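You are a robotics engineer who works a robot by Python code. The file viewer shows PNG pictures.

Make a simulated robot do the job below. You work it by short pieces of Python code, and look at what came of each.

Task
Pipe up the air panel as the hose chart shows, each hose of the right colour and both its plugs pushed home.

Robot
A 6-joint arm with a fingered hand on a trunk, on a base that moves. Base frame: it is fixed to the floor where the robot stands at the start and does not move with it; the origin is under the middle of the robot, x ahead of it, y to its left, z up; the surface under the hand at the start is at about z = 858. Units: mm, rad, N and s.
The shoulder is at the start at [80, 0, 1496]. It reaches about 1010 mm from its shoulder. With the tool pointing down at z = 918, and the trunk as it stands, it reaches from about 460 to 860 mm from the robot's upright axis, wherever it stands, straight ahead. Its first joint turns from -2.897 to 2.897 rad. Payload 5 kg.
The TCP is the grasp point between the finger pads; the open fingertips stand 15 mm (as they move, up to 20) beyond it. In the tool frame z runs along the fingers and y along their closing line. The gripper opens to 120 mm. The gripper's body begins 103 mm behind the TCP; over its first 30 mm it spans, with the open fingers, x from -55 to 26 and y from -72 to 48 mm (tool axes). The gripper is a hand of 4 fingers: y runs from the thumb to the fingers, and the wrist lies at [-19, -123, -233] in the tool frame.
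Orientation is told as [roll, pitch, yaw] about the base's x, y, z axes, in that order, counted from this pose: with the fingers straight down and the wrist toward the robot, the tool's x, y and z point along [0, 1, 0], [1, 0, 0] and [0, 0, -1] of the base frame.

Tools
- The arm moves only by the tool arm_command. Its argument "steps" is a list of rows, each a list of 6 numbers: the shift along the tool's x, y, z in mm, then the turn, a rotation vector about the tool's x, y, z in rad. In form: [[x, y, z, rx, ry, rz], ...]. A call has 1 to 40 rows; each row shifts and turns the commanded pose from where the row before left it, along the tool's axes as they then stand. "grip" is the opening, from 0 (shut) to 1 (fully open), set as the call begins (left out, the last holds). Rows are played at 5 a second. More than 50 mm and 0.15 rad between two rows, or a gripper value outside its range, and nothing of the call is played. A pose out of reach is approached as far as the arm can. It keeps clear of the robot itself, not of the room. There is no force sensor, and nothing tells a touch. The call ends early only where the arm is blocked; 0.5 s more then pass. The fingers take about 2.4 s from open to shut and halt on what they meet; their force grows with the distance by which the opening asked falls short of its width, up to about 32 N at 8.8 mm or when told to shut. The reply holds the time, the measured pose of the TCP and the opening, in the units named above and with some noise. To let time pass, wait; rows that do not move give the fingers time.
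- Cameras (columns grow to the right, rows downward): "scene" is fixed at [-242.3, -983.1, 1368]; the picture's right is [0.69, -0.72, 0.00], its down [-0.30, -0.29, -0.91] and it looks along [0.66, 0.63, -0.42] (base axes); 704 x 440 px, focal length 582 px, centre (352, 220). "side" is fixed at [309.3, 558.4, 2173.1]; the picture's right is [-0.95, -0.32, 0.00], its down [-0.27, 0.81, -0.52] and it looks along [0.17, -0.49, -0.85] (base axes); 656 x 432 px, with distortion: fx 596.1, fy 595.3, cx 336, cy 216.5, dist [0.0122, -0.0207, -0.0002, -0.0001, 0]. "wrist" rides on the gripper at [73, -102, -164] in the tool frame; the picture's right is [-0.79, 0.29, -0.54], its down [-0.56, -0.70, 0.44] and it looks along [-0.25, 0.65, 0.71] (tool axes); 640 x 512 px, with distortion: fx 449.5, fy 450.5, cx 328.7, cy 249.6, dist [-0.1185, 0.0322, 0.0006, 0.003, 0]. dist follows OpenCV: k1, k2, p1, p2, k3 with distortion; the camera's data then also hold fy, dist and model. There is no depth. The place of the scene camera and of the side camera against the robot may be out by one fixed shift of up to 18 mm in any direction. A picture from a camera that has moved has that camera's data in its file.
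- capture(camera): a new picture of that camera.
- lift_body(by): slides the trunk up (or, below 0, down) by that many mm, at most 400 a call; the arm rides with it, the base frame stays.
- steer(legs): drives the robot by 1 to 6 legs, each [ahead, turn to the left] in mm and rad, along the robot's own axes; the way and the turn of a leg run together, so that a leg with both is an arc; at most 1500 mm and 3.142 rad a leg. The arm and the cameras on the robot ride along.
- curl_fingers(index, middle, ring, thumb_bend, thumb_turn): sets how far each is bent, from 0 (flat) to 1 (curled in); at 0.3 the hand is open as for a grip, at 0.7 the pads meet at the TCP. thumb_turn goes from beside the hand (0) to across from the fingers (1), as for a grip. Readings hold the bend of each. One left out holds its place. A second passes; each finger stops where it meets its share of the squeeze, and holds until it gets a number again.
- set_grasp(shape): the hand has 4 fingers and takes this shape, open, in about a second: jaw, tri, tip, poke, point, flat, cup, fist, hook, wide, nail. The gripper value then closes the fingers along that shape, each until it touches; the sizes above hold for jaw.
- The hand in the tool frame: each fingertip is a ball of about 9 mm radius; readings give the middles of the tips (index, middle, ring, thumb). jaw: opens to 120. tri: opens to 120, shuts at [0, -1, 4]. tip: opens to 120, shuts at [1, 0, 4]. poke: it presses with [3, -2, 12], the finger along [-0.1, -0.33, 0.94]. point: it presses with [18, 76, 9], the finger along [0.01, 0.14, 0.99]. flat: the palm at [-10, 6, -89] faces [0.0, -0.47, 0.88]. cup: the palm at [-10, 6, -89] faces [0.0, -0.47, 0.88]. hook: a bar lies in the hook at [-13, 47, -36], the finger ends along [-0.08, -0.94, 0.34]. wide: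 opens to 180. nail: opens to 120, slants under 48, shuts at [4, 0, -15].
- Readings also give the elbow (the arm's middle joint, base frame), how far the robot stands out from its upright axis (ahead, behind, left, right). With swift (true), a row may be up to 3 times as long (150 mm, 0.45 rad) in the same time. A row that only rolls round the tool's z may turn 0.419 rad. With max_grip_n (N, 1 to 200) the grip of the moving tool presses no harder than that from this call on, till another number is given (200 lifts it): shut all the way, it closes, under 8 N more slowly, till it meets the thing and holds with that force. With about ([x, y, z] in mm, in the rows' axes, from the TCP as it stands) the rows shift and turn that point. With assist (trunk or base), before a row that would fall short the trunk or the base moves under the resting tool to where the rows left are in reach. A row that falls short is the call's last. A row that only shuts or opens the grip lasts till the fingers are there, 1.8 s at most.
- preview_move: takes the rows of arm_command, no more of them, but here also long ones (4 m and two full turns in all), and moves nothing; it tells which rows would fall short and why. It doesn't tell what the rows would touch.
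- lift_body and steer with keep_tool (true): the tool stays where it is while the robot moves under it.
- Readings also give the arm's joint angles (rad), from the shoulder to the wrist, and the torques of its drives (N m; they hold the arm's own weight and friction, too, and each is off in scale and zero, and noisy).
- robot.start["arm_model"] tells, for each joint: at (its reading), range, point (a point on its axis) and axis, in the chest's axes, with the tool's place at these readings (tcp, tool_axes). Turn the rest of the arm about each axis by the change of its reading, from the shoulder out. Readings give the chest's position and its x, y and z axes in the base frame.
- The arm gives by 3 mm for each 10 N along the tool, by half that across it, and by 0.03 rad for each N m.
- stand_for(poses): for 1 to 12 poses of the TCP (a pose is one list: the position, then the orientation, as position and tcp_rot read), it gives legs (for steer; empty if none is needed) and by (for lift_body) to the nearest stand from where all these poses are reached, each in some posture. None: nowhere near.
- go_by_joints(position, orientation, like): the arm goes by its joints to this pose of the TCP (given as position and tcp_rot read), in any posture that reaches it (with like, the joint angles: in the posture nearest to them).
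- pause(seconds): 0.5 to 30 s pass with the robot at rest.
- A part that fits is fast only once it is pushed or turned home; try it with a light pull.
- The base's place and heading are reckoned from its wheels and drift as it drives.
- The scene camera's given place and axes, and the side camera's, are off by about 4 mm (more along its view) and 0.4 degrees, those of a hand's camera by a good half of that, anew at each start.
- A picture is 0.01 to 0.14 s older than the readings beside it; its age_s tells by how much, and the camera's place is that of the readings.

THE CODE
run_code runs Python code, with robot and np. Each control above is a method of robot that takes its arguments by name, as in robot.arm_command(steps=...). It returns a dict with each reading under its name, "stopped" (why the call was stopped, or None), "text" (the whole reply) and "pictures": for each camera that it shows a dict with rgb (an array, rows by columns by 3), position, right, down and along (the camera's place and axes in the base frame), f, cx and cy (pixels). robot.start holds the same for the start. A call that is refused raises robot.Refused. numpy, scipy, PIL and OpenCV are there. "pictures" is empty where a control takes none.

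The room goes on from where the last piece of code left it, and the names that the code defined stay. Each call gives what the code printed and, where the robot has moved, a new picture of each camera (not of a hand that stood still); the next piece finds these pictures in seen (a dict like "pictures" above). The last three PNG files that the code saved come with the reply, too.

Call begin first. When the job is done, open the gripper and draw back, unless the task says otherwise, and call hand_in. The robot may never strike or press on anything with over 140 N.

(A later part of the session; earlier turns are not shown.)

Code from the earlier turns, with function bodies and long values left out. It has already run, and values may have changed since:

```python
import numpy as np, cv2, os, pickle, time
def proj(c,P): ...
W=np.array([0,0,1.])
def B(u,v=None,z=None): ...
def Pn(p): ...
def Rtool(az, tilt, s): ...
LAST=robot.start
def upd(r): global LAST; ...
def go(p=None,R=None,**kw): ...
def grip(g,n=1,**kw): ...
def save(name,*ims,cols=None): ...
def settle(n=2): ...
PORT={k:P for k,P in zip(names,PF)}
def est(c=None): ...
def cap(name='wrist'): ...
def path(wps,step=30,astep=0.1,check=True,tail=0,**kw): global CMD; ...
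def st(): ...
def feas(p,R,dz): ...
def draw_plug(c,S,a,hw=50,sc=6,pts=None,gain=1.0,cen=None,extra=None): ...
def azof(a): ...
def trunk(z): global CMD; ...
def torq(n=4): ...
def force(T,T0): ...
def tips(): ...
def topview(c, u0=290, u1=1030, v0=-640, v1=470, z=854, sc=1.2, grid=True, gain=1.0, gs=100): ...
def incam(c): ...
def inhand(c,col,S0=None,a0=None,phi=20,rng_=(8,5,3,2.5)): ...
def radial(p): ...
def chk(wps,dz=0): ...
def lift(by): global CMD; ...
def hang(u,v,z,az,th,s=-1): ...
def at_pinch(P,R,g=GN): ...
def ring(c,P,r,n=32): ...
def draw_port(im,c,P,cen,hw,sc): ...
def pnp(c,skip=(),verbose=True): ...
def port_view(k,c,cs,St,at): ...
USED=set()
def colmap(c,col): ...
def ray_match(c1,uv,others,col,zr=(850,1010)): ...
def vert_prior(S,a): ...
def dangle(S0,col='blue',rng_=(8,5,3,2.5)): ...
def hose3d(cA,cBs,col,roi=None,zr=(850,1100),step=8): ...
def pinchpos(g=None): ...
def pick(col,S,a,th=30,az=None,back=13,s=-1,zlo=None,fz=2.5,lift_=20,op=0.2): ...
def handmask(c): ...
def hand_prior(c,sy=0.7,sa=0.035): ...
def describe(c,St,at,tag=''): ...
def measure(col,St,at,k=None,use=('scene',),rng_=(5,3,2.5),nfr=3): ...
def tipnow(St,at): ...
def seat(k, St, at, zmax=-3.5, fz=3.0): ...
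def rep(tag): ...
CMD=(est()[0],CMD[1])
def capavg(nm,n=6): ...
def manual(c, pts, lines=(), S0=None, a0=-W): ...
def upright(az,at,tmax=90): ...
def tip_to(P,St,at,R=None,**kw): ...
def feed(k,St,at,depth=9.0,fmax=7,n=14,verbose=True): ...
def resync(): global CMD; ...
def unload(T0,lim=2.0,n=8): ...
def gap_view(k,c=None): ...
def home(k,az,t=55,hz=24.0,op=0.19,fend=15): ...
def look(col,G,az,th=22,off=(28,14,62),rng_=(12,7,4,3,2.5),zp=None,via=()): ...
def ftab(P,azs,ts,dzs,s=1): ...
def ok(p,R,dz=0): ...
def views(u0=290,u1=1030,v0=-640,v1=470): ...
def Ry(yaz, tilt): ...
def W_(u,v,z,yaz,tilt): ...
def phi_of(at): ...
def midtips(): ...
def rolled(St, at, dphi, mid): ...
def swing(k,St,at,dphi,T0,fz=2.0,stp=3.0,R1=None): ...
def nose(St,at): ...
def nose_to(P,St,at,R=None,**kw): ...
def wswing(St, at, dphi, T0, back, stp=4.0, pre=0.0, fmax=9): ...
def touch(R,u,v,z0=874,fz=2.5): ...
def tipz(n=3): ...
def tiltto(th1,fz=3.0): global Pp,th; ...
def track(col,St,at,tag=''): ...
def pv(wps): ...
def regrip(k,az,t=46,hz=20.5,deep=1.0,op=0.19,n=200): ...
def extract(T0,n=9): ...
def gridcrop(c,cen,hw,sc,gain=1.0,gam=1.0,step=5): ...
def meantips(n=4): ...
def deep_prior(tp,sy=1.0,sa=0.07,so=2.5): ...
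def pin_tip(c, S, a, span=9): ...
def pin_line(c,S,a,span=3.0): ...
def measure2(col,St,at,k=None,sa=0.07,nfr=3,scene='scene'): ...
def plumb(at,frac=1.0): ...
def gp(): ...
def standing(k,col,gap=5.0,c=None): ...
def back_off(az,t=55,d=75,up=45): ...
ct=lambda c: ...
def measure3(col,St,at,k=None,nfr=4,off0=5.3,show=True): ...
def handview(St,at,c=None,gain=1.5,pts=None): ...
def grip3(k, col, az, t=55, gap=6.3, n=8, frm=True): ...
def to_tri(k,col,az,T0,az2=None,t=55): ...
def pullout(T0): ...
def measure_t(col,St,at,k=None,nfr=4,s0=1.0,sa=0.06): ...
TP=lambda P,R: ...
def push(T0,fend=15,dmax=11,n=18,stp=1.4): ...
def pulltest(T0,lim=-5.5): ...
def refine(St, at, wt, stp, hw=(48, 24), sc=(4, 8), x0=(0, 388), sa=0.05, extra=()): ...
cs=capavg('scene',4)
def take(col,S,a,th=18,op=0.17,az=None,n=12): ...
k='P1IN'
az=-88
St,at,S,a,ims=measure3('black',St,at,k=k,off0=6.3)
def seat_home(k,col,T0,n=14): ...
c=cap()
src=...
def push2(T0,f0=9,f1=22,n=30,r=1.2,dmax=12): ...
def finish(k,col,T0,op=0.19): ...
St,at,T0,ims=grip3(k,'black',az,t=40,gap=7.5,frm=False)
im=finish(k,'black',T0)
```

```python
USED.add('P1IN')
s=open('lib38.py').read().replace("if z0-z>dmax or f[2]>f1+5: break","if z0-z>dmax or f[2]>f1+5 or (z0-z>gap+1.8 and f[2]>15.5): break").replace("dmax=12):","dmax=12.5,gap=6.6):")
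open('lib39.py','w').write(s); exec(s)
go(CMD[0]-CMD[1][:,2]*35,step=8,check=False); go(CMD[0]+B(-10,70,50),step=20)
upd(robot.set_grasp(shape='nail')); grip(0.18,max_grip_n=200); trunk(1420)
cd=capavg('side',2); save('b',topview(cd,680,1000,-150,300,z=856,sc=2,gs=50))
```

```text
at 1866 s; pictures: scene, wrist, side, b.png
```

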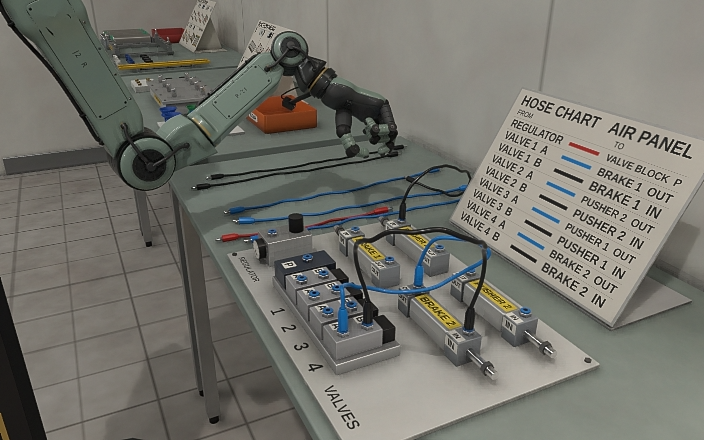

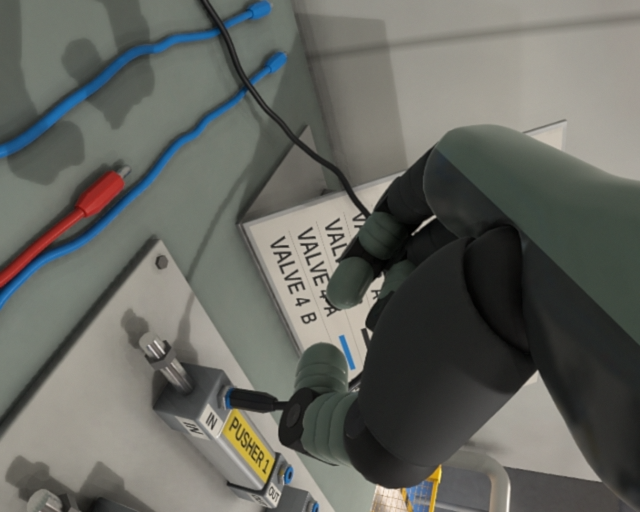

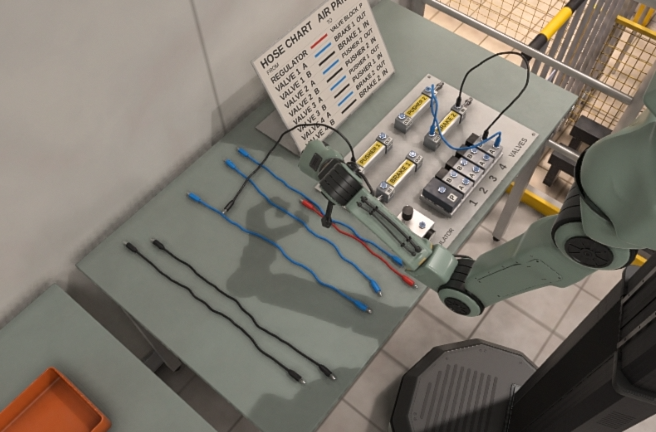

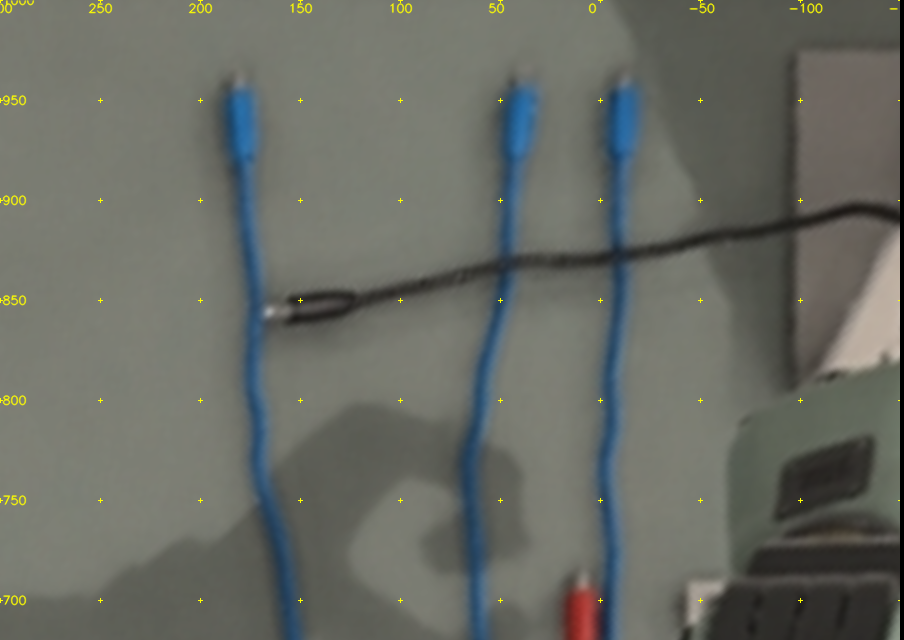

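```python
S,a,im,c=look('black',B(847,141,857),98,th=16,via=[W_(740,100,1020,0,10)])
cs=capavg('scene',3); save('a',im,draw_plug(cs,S,a,22,9,gain=1.4))
```

```text
sim err 3.5 margin 0.14 jump 0.37 [ 0.33  1.    0.17  0.53 -0.59 -0.38]
Traceback (most recent call last):
  File "code182", line 1, in <module>
    S,a,im,c=look('black',B(847,141,857),98,th=16,via=[W_(740,100,1020,0,10)])
             ~~~~^^^^^^^^^^^^^^^^^^^^^^^^^^^^^^^^^^^^^^^^^^^^^^^^^^^^^^^^^^^^^
AssertionError
at 1866 s; pictures: none, as the robot has not moved
```

```python
G=B(847,141,857)
for dz in (-50,-100,-150): print(dz,ok(*at_pinch(G+[0,0,4],Rtool(98,16,-1)),dz),feas(*at_pinch(G+[0,0,4],Rtool(98,16,-1)),dz))
go(*W_(740,100,1020,0,10),step=25); trunk(1330)
S,a,im,c=look('black',G,98,th=16)
cs=capavg('scene',3); save('a',im,draw_plug(cs,S,a,22,9,gain=1.4))
```

```text
-50 -- None
-100 0.49 (array([ 0.33,  0.87,  0.  ,  0.52,  0.42, -0.79, -0.23]), array([ 397.73, -107.28, 1162.32]))
-150 0.75 (array([ 0.33,  0.81,  0.  ,  0.78,  0.35, -0.98, -0.13]), array([ 385.17, -103.04, 1094.35]))
sim err 0.0 margin 0.36 jump 0.15 [ 0.33  0.8   0.85  0.34 -1.04 -0.1 ]
plug [845.02 157.41 856.31] 96.9 71 71 0.39
at 1873 s; pictures: scene, wrist, side, a.png
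```

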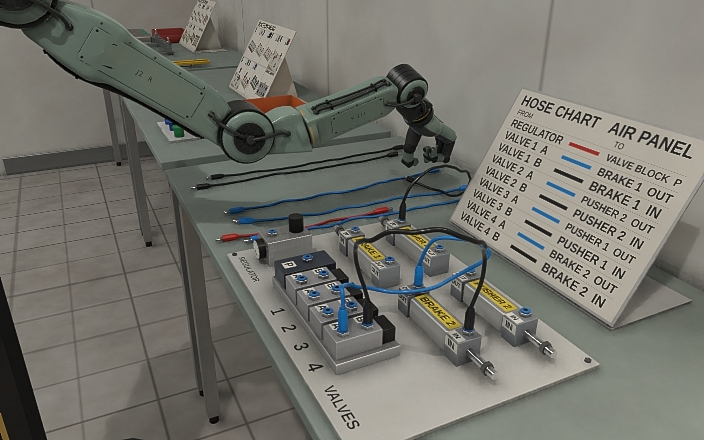

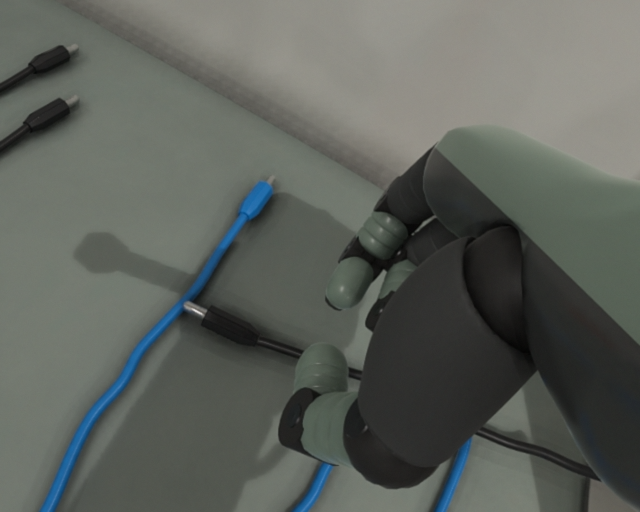

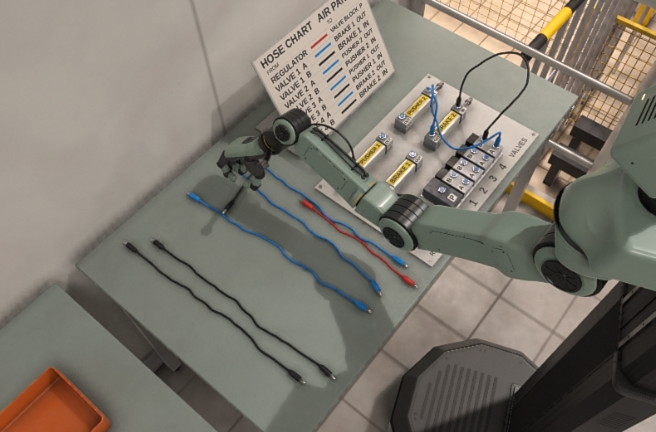

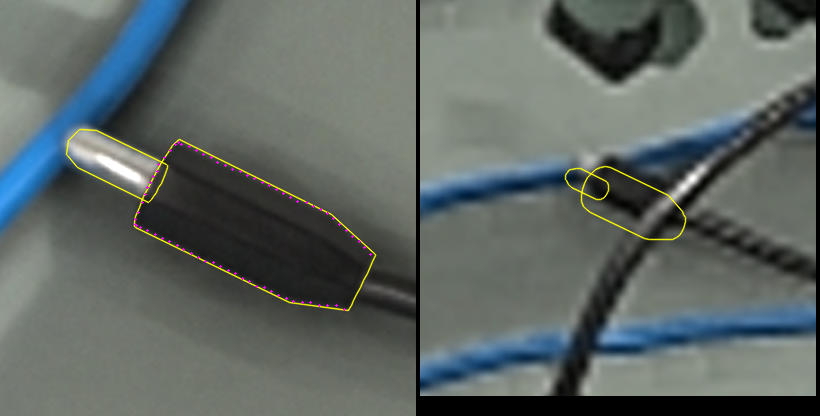

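```python
St,at,ims=take('black',S,a,th=18)
assert 3.5<LAST['gripper_width']<9.5
w=[W_(790,130,930,5,-18),W_(690,100,965,5,-15)]; path(w,step=18); trunk(1490)
w=[W_(600,60,990,12,15),W_(555,10,995,12,50),W_(550,-60,990,5,78)]
assert chk(w); path(w,step=18,astep=0.09,tail=1)
St,at,im=track('black',St,at); ims.append(im)
k='B1IN'; az=-90
R=upright(az,at,84); p=PORT[k]+[0,0,14]-R@(St+at*14)
w=[(p+[0,0,28],R),(p,R)]
assert chk(w); path(w,step=14,astep=0.08,tail=2)
St,at,S,a,im=measure3('black',St,at,k=k,off0=5.8)
save('b',*ims); save('a',*im)
```

```text
down: pinch-plug [ 1.14 -0.08  4.46] F [ 0.5  -0.01  4.71]
w 8.9 F [ 0.05 -0.2   3.92]
 t1889.9 n51 rms0.38 S [16.42 -2.21 -5.15] phi 23.5 yaw -1.6 grip 15.6 off [-1.8  -0.03  4.14] w 7.2
sim err 0.0 margin 0.59 jump 0.10 [ 0.04 -0.06  1.68 -1.37 -1.16 -0.  ]
 t1901.0 n48 rms0.51 S [18.2  -2.65 -7.71] phi 2.4 yaw -2.5 grip 13.6 off [-0.3  -0.61  6.6 ] w 5.0
sim err 0.0 margin 0.88 jump 0.10 [ 0.19 -0.03  1.44 -1.59 -1.08  0.24]
m3 n48 rms0.32 lineq56(0.1) res[0.1 0.  0.2 0.2] S [17.92 -2.68 -7.27] phi 6.1 yaw -1.7 grip 13.7 off [-0.68 -0.81  6.14] w 4.9
   tip-port [ 0.91 -1.76 17.16] axis [ 0.01 -0.   -1.  ] moved [-0.09  0.14 -0.09]
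at 1904 s; pictures: scene, wrist, side, b.png, a.png
```

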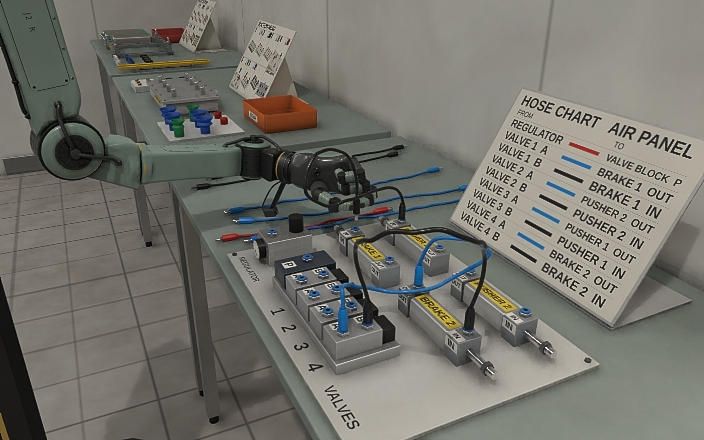

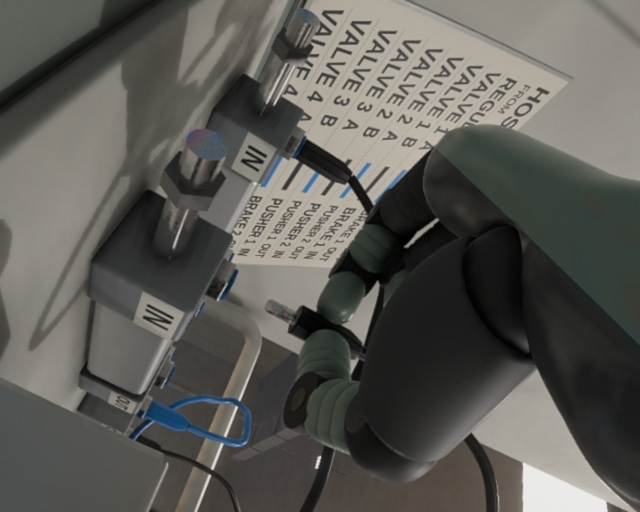

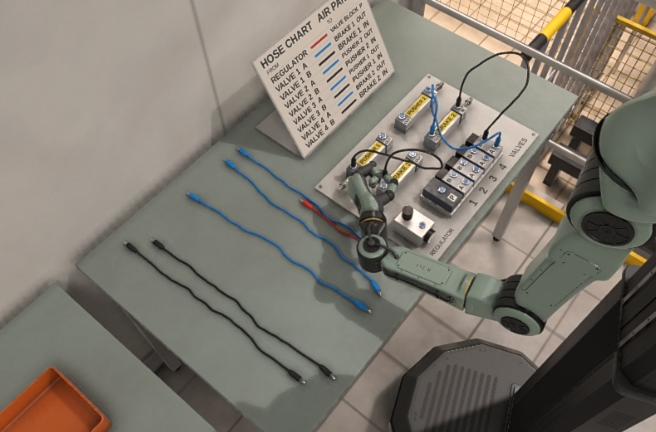

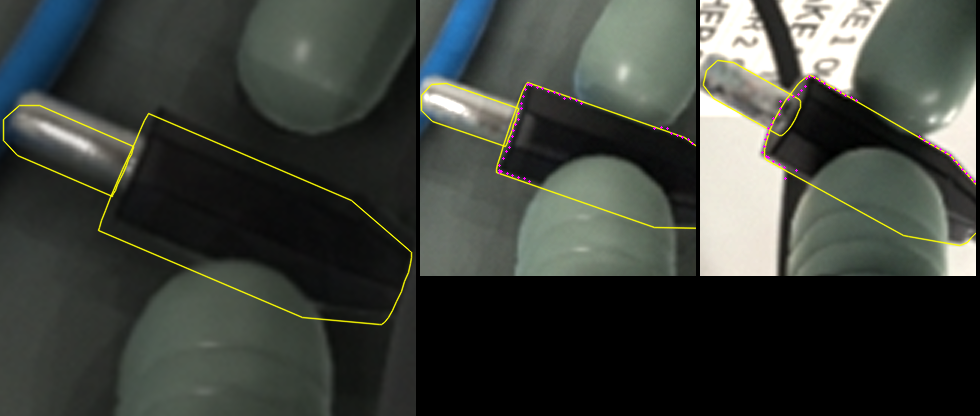

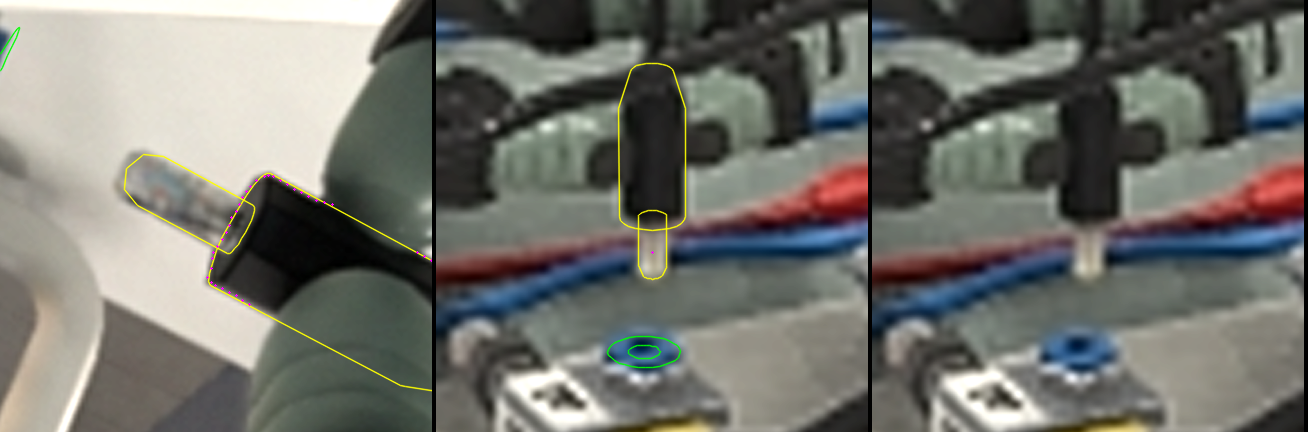

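```python
tip_to(PORT[k]+[0,0,4.5],St,at,plumb(at,0.8),step=5,astep=0.05,tail=1)
z,f,T0=feed(k,St,at,depth=7.5,fmax=5.5,n=11); ims=[np.clip(gap_view(k)*1.4,0,255).astype(np.uint8)]
if z<-6:
    St,at,T0,im=to_tri(k,'black',az,T0,az2=-95,t=35); ims+=im
    pullout(T0); ims.append(handview(St,at))
save('a',*ims)
```

```text
feed z:F 1.0:0.5 -0.9:0.1 -2.3:0.3 -3.5:2.1 -5.4:3.2 -6.0:3.7 -8.7:3.0 -9.3:5.3 last F [ 0.33 -1.17  5.3 ] xy [ 0.06 -0.22]
standing B1IN gap 5.6 lean [-0.    0.03] n 78 rms 0.7
grip3 w 2.0 [[12.0, 8.8, 4.3], [-10.8, 10.1, 5.2], [-33.1, -6.3, -75.6], [-0.6, -15.6, 3.7]] St [ 6.25  0.04 13.85]
out 0.2:-0.4 2.9:-1.1 6.0:3.6 6.8:1.5 8.2:0.1 9.6:0.6
at 1952 s; pictures: scene, wrist, side, a.png
```

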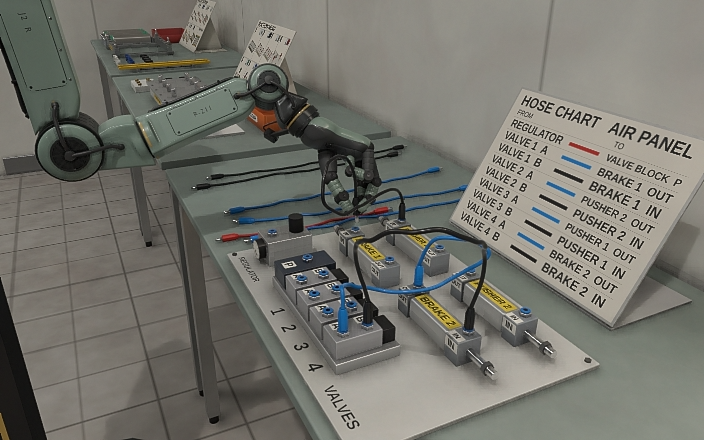

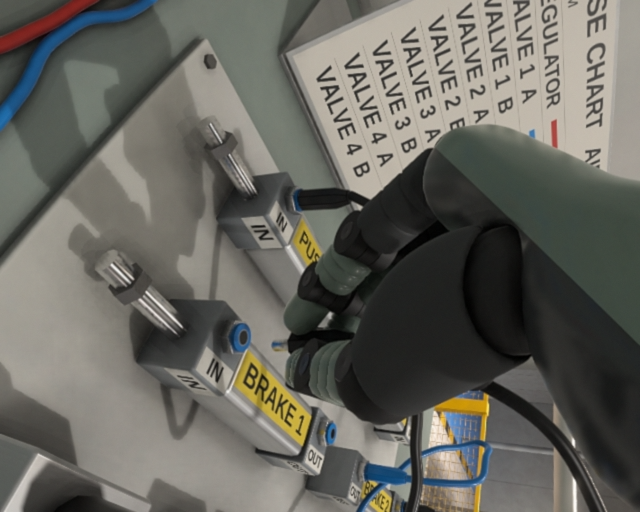

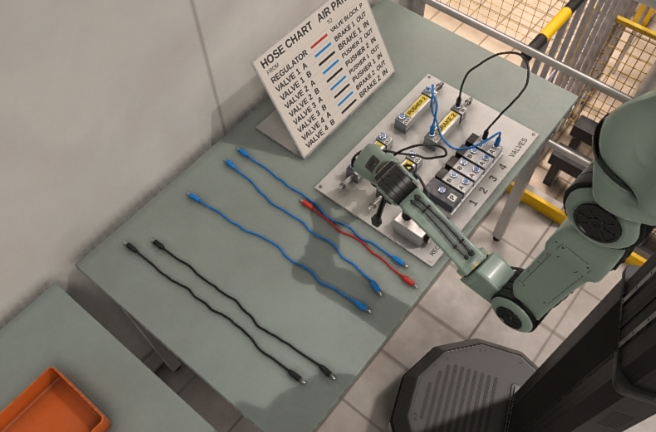

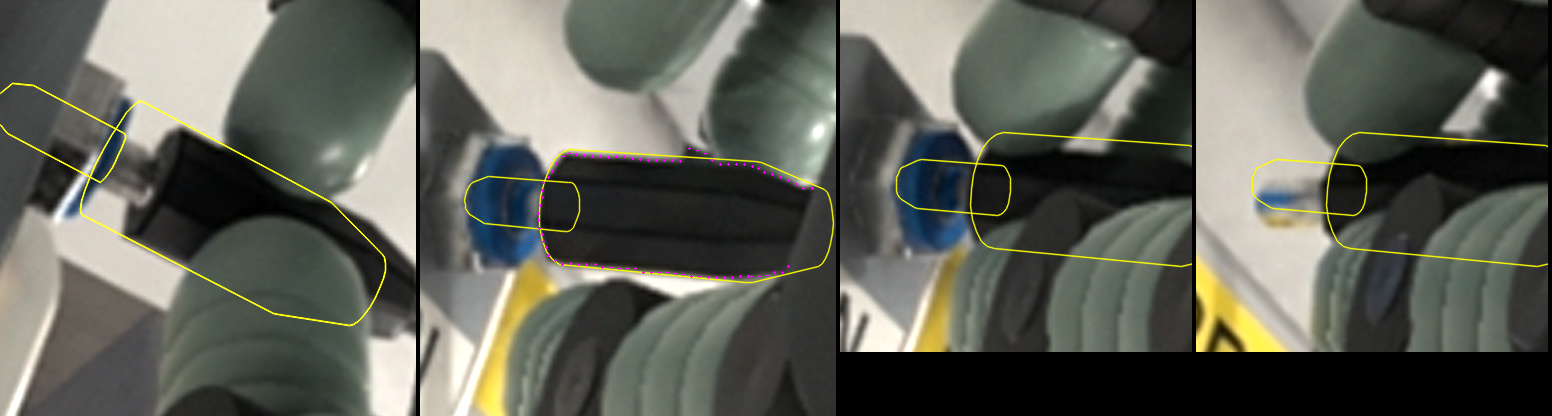

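```python
k='3B'; az=-85; R=Rtool(az,35,1)
w=[TP(B(530,-150,1070),Rtool(-80,35,1)),TP(B(450,-290,1070),Rtool(-70,35,1)),TP(B(420,-345,1000),R),TP(PORT[k]+B(0,12,35),R)]
assert chk(w); path(w,step=20,astep=0.08)
tip_to(PORT[k]+[0,0,16],St,at,plumb(at),step=8,tail=2)
St,at,S,a,ims=measure_t('black',St,at,k=k,sa=0.1,s0=1.5); save('a',*ims)
```

```text
sim err 0.0 margin 0.21 jump 0.10 [ 1.26 -0.04  2.01  0.28 -1.16 -1.21]
mt scene q28(-2.7) wrist q12(-6.1) moved [ 1.26 -6.94  0.43] [12.9, 9.3, 5.8] [-10.7, 5.8, 5.4] [1.0, -14.5, 3.4]
   tip-port [ 1.89 -7.75 16.72] axis [ 0.04 -0.18 -0.98]
at 1965 s; pictures: scene, wrist, side, a.png
```

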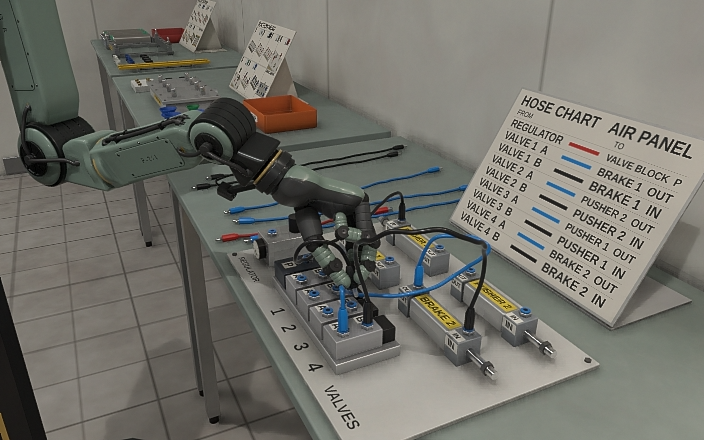

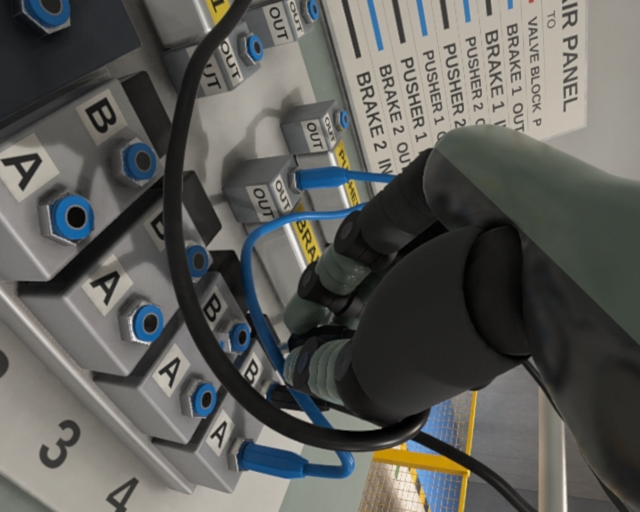

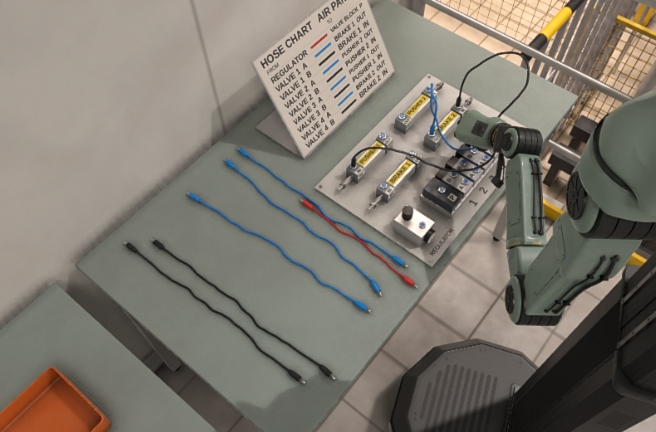

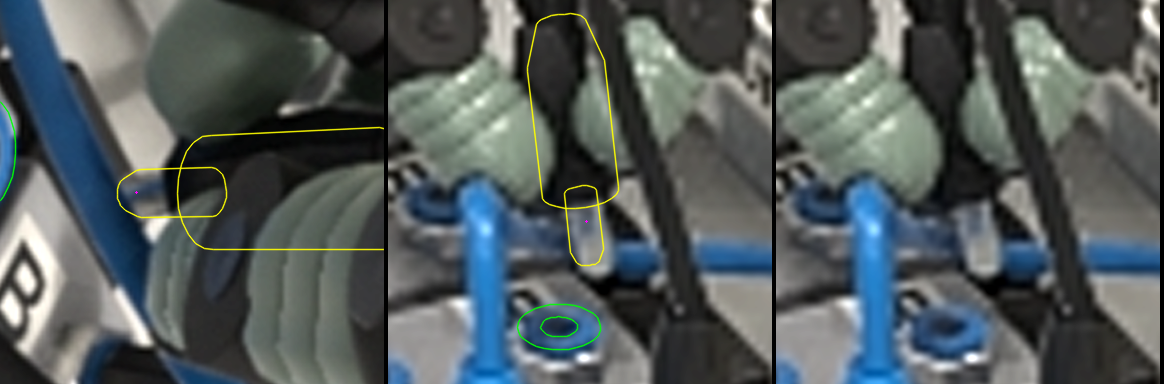

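```python
c=pnp(capavg('wrist',2)); cs=capavg('scene',5)
for uv in [(250,300),(258,325),(268,348),(280,368),(247,270)]:
    P,s_=ray_match(c,uv,[cs],'blue',zr=(916,975)); print(uv,Pn(P-PORT[k]),round(s_,2))
save('a',gridcrop(cs,(352,290),30,11,1.4,0.7),gridcrop(c,(285,350),66,5,1.3,0.7,10))
```

```text
pnp ['1A', '1B', '2A', '2B', '3A', '3B', 'B1OUT'] shift [-0.36  0.11  0.26] res 0.34
(250, 300) [10.29 16.27  7.08] 0.14
(258, 325) [-5.82 17.02 20.08] 0.55
(268, 348) [-11.2    7.92  24.08] 0.88
(280, 368) [-15.61  -0.17  29.08] 0.91
(247, 270) [23.44 24.2   2.08] 0.02
at 1971 s; pictures: a.png
```

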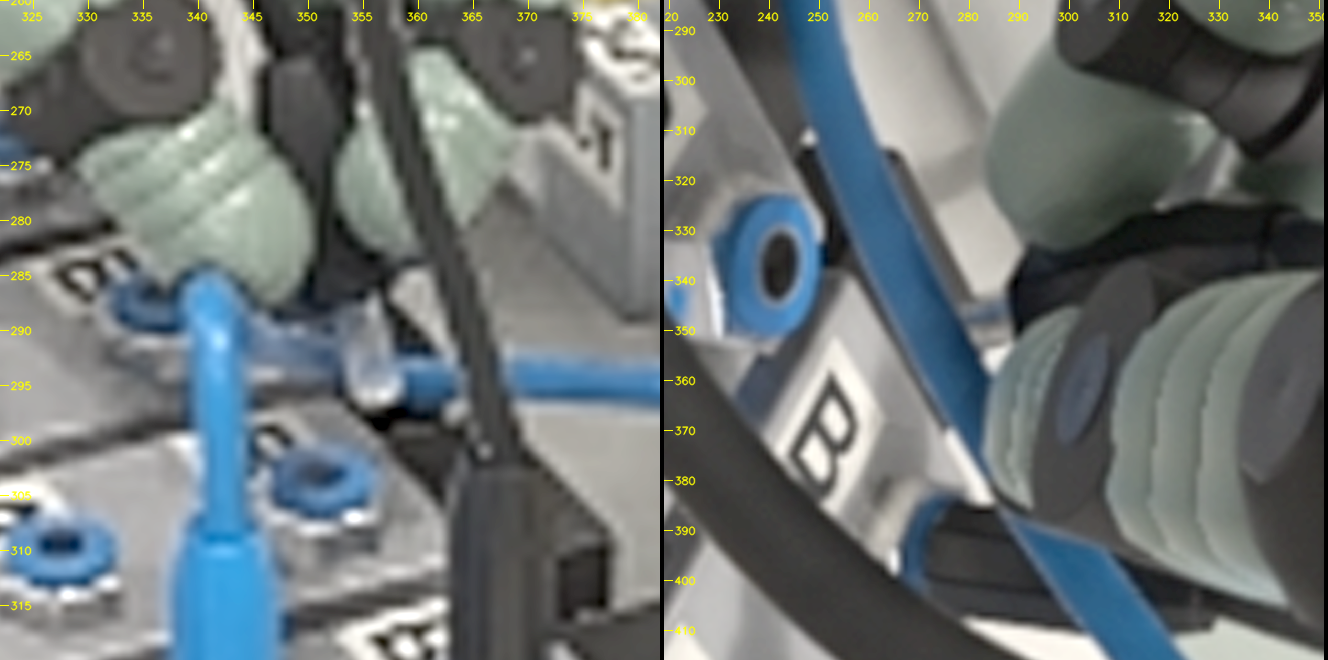

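```python
St,at,S,a=manual(c,[(cs,15,(356.3,296.3)),(cs,0,(354.3,285.3))],[(c,(282,348.5)),(c,(330,341.5)),(cs,(349.7,266))],S0=PORT[k]+[0,0,31])
print(Pn(S+a*14-PORT[k]),Pn(a))
R=plumb(at)
w=[(CMD[0]+[0,0,55],CMD[1]),TP(PORT[k]+B(-8,62,60),R),TP(PORT[k]+B(-8,58,9),R),TP(PORT[k]+B(0,-4,9),R),TP(PORT[k]+B(0,0,10),R)]
assert chk(w); path(w,step=10,astep=0.08,tail=2)
St,at,S,a,ims=measure_t('black',St,at,k=k,sa=0.1,s0=1.5); save('a',*ims)
```

```text
res [ 0.1 -0.4 -0.2  0.5 -0.   0.  -0.1]
manual S [ 1.88  1.03 15.83] phi 73.8 yaw 1.9 grip 9.4 off [-7.74  2.43  2.17] w 0.4
[  2.96 -10.23  18.24] [ 0.07 -0.34 -0.94]
sim err 0.0 margin 0.43 jump 0.10 [ 1.35  0.15  1.81  0.42 -1.44 -1.14]
mt scene q14(-0.9) wrist q8(-1.9) moved [ 0.58 -2.06  0.05] [11.6, 9.2, 6.4] [-10.5, 2.2, 4.0] [0.4, -12.7, 3.9]
   tip-port [ 2.01 -3.48 10.79] axis [ 0.02 -0.06 -1.  ]
at 1980 s; pictures: scene, wrist, side, a.png
```

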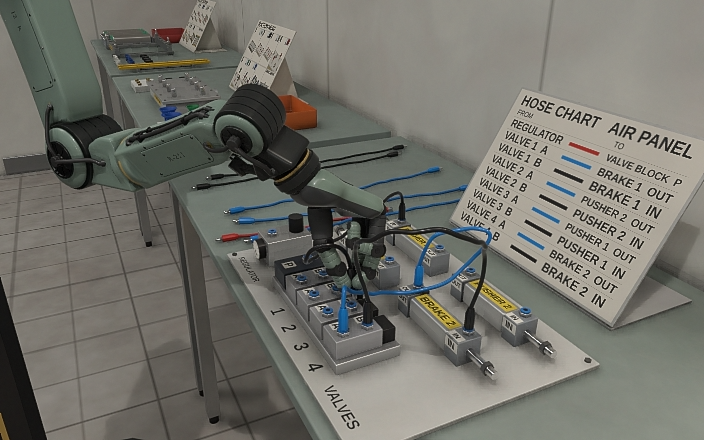

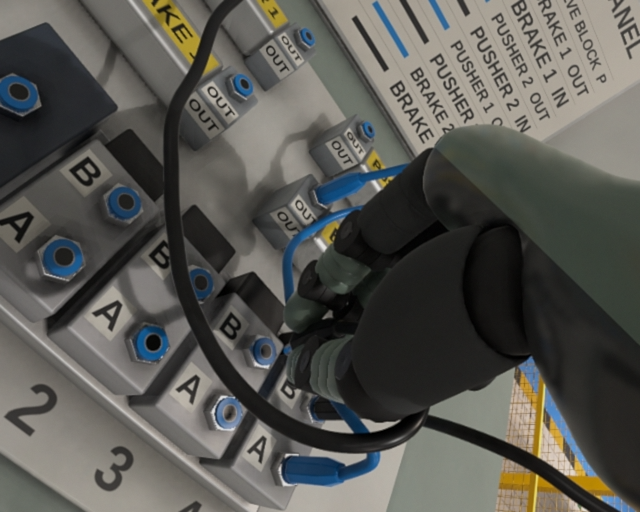

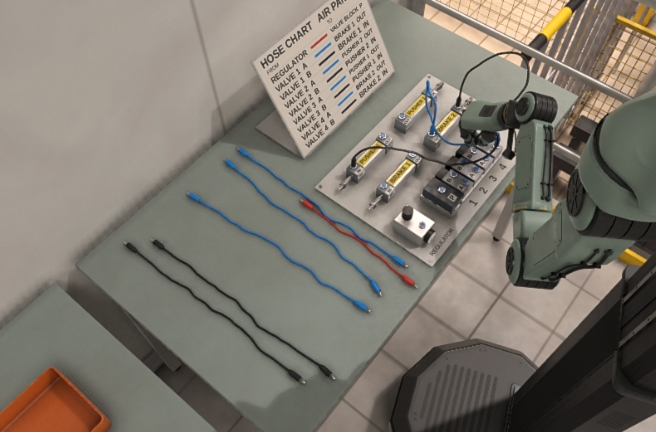

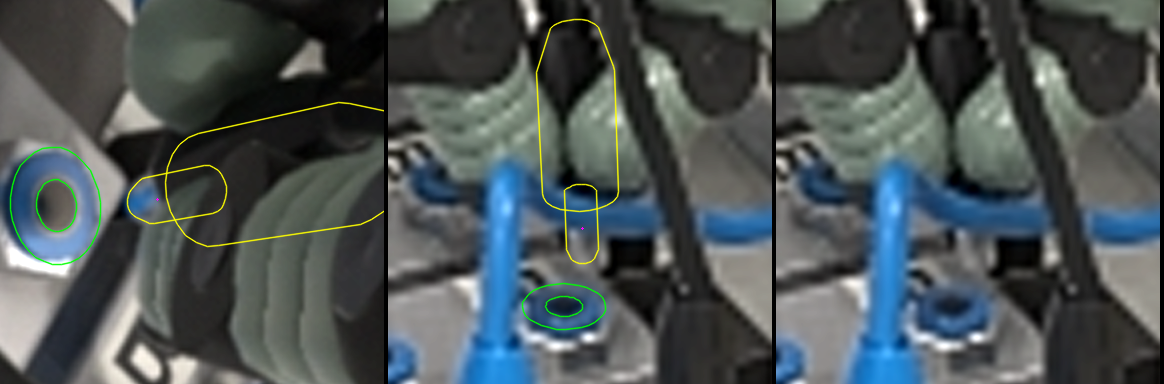

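```python
import re,glob,os
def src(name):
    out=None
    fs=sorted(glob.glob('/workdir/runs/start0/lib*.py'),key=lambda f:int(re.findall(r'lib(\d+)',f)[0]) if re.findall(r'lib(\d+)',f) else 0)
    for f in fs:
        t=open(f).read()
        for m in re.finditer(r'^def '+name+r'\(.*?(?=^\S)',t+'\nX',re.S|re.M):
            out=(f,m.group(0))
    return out
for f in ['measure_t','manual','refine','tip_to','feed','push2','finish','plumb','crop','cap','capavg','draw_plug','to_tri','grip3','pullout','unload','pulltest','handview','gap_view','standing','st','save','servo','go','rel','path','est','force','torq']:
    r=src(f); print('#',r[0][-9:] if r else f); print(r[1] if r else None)
```

```text
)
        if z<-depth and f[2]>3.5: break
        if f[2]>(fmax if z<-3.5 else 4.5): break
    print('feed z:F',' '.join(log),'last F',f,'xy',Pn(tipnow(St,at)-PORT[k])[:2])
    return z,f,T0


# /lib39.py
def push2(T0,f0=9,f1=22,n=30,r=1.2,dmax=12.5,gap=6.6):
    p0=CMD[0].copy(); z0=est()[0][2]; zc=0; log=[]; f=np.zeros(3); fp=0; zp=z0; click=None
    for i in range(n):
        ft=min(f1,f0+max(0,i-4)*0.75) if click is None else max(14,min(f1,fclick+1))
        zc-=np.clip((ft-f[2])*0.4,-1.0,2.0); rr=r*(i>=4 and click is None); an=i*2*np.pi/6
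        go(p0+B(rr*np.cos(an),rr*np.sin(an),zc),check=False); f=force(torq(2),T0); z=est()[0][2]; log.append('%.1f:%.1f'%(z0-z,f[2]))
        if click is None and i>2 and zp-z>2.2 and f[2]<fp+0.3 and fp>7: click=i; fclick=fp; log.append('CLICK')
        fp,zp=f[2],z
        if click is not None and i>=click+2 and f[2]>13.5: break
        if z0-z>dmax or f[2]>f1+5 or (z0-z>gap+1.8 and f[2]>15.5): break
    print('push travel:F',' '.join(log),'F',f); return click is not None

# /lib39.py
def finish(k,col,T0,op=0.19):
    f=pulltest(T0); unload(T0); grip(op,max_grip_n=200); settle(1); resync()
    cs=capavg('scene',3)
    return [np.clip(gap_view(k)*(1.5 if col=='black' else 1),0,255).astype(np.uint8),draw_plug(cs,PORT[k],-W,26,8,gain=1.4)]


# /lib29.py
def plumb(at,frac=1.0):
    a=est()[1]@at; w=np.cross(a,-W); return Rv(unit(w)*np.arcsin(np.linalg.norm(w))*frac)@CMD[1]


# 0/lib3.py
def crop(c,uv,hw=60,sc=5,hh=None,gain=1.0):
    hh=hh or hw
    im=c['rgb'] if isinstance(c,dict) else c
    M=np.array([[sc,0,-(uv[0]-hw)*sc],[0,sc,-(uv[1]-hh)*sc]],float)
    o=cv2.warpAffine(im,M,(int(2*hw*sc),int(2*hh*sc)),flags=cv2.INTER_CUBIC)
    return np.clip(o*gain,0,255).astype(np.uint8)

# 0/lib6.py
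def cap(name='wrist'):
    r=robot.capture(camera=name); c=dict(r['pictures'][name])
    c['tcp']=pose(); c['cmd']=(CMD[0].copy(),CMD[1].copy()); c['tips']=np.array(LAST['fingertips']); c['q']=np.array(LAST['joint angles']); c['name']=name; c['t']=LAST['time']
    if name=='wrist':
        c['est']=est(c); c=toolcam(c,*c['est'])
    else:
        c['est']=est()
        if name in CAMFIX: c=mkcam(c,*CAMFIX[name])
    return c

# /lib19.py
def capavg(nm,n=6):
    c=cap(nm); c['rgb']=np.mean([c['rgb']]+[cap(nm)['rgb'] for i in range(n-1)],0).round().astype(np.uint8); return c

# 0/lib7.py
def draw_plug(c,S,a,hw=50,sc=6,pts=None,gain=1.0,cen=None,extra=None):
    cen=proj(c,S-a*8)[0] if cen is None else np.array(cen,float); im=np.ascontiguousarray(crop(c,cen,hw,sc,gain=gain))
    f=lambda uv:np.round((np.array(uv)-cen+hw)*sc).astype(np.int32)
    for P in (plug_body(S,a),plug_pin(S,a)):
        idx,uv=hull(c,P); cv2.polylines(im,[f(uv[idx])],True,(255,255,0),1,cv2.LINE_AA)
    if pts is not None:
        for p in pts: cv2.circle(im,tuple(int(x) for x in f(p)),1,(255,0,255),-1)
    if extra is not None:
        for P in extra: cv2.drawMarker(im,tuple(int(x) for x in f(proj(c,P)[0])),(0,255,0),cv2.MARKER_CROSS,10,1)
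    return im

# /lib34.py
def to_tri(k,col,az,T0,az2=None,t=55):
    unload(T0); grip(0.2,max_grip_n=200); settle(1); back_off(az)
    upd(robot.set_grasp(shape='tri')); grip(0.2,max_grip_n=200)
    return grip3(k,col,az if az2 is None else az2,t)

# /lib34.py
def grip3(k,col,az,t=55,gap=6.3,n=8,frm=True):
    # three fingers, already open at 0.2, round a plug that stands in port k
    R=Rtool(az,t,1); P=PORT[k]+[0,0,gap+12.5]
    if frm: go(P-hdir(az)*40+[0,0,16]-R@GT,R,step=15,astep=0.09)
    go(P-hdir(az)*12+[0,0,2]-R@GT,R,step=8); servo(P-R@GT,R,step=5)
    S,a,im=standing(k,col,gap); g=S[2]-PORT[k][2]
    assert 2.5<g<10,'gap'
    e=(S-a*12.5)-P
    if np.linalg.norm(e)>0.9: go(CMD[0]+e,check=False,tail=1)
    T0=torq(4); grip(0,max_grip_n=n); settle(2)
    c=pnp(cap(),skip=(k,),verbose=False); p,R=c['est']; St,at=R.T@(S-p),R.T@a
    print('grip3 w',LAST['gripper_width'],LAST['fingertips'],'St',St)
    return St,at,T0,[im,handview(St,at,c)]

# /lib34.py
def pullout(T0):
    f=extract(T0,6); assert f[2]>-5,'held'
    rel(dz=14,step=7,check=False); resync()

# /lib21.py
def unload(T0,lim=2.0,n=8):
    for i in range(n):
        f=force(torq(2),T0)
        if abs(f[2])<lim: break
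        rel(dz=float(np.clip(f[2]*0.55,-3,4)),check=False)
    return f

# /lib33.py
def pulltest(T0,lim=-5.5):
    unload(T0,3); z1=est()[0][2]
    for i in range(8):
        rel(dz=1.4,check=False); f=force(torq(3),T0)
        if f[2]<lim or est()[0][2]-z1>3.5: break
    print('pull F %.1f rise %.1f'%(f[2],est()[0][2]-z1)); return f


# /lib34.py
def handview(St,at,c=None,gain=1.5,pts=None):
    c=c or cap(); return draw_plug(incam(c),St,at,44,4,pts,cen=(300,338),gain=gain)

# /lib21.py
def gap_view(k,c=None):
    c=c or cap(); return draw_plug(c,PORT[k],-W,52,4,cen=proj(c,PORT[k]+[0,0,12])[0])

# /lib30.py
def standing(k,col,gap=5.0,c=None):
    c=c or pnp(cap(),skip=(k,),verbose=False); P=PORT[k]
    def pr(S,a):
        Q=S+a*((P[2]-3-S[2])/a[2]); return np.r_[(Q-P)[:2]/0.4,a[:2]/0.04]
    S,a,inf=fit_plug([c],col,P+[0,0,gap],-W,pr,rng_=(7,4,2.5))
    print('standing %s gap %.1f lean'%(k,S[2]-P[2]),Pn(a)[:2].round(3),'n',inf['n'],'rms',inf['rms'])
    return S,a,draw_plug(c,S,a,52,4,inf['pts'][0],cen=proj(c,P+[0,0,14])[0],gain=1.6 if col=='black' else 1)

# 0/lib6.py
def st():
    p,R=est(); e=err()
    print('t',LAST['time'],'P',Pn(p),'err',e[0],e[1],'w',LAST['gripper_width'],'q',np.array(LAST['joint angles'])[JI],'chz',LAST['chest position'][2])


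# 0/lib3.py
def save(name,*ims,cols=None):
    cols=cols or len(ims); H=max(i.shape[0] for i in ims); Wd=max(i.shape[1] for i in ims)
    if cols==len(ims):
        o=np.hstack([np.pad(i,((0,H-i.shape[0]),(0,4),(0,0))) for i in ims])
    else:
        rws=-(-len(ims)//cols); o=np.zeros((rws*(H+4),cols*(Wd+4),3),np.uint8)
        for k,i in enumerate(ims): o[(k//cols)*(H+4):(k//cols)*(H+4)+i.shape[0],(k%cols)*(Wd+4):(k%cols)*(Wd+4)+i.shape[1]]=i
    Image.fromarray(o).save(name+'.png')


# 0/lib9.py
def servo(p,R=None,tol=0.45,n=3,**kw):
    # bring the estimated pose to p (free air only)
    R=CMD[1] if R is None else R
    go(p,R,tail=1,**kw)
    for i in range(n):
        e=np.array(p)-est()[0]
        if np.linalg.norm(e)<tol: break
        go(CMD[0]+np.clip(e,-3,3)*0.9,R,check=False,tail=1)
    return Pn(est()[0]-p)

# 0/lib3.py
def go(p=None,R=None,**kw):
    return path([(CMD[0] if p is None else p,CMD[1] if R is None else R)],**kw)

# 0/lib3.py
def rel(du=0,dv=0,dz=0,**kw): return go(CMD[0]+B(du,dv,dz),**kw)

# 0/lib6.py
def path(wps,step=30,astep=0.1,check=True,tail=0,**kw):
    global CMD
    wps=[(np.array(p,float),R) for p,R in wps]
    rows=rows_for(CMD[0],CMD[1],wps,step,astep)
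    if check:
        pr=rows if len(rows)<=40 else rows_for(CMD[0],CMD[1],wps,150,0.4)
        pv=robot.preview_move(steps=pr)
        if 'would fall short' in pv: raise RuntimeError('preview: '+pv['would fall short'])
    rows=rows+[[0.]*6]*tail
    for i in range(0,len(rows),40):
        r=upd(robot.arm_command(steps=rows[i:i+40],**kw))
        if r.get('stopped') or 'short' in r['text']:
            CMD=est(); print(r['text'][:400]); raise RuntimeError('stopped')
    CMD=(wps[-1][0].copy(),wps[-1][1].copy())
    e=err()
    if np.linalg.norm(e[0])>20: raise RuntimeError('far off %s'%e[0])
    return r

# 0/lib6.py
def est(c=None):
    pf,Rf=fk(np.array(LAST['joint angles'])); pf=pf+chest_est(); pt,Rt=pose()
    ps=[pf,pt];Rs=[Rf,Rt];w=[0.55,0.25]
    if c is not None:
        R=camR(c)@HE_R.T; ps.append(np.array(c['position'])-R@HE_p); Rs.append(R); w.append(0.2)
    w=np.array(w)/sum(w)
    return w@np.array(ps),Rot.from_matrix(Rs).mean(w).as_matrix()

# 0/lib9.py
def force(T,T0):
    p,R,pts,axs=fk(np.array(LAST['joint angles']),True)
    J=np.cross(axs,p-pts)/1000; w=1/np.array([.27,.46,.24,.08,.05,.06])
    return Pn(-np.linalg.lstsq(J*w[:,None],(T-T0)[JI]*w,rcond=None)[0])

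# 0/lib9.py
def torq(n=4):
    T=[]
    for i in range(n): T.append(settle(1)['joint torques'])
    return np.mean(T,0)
at 1980 s; pictures: none, as the robot has not moved
```

```python
settle(1); st(); print(LAST['fingertips'])
cw=cap(); cs=capavg('scene',6); cd=capavg('side',6)
p,R=est(); S=p+R@St; a=R@at
print(Pn(S+a*14-PORT[k]),Pn(a))
save('a',gridcrop(cw,proj(cw,S+a*6)[0],50,6,gain=1.6,step=10),gridcrop(cs,proj(cs,S+a*8)[0],25,12,gain=1.5),draw_plug(cs,S,a,25,12,gain=1.5,cen=np.round(proj(cs,S+a*8)[0]),extra=[PORT[k]]))
save('b',cw['rgb'],cs['rgb'])
```

```text
t 1980.3 P [ 424.77 -370.66  954.64] err [ 0.99 -1.35  0.97] [-0.29 -0.24 -0.01] w 0.4 q [ 1.35  0.15  1.81  0.43 -1.44 -1.14] chz 1489.6
[[11.6, 9.2, 6.4], [-10.5, 2.2, 4.0], [-33.6, -5.1, -76.8], [0.4, -12.7, 3.9]]
[ 1.69 -3.56 11.04] [ 0.02 -0.06 -1.  ]
at 1980 s; pictures: scene, wrist, side, a.png, b.png
```

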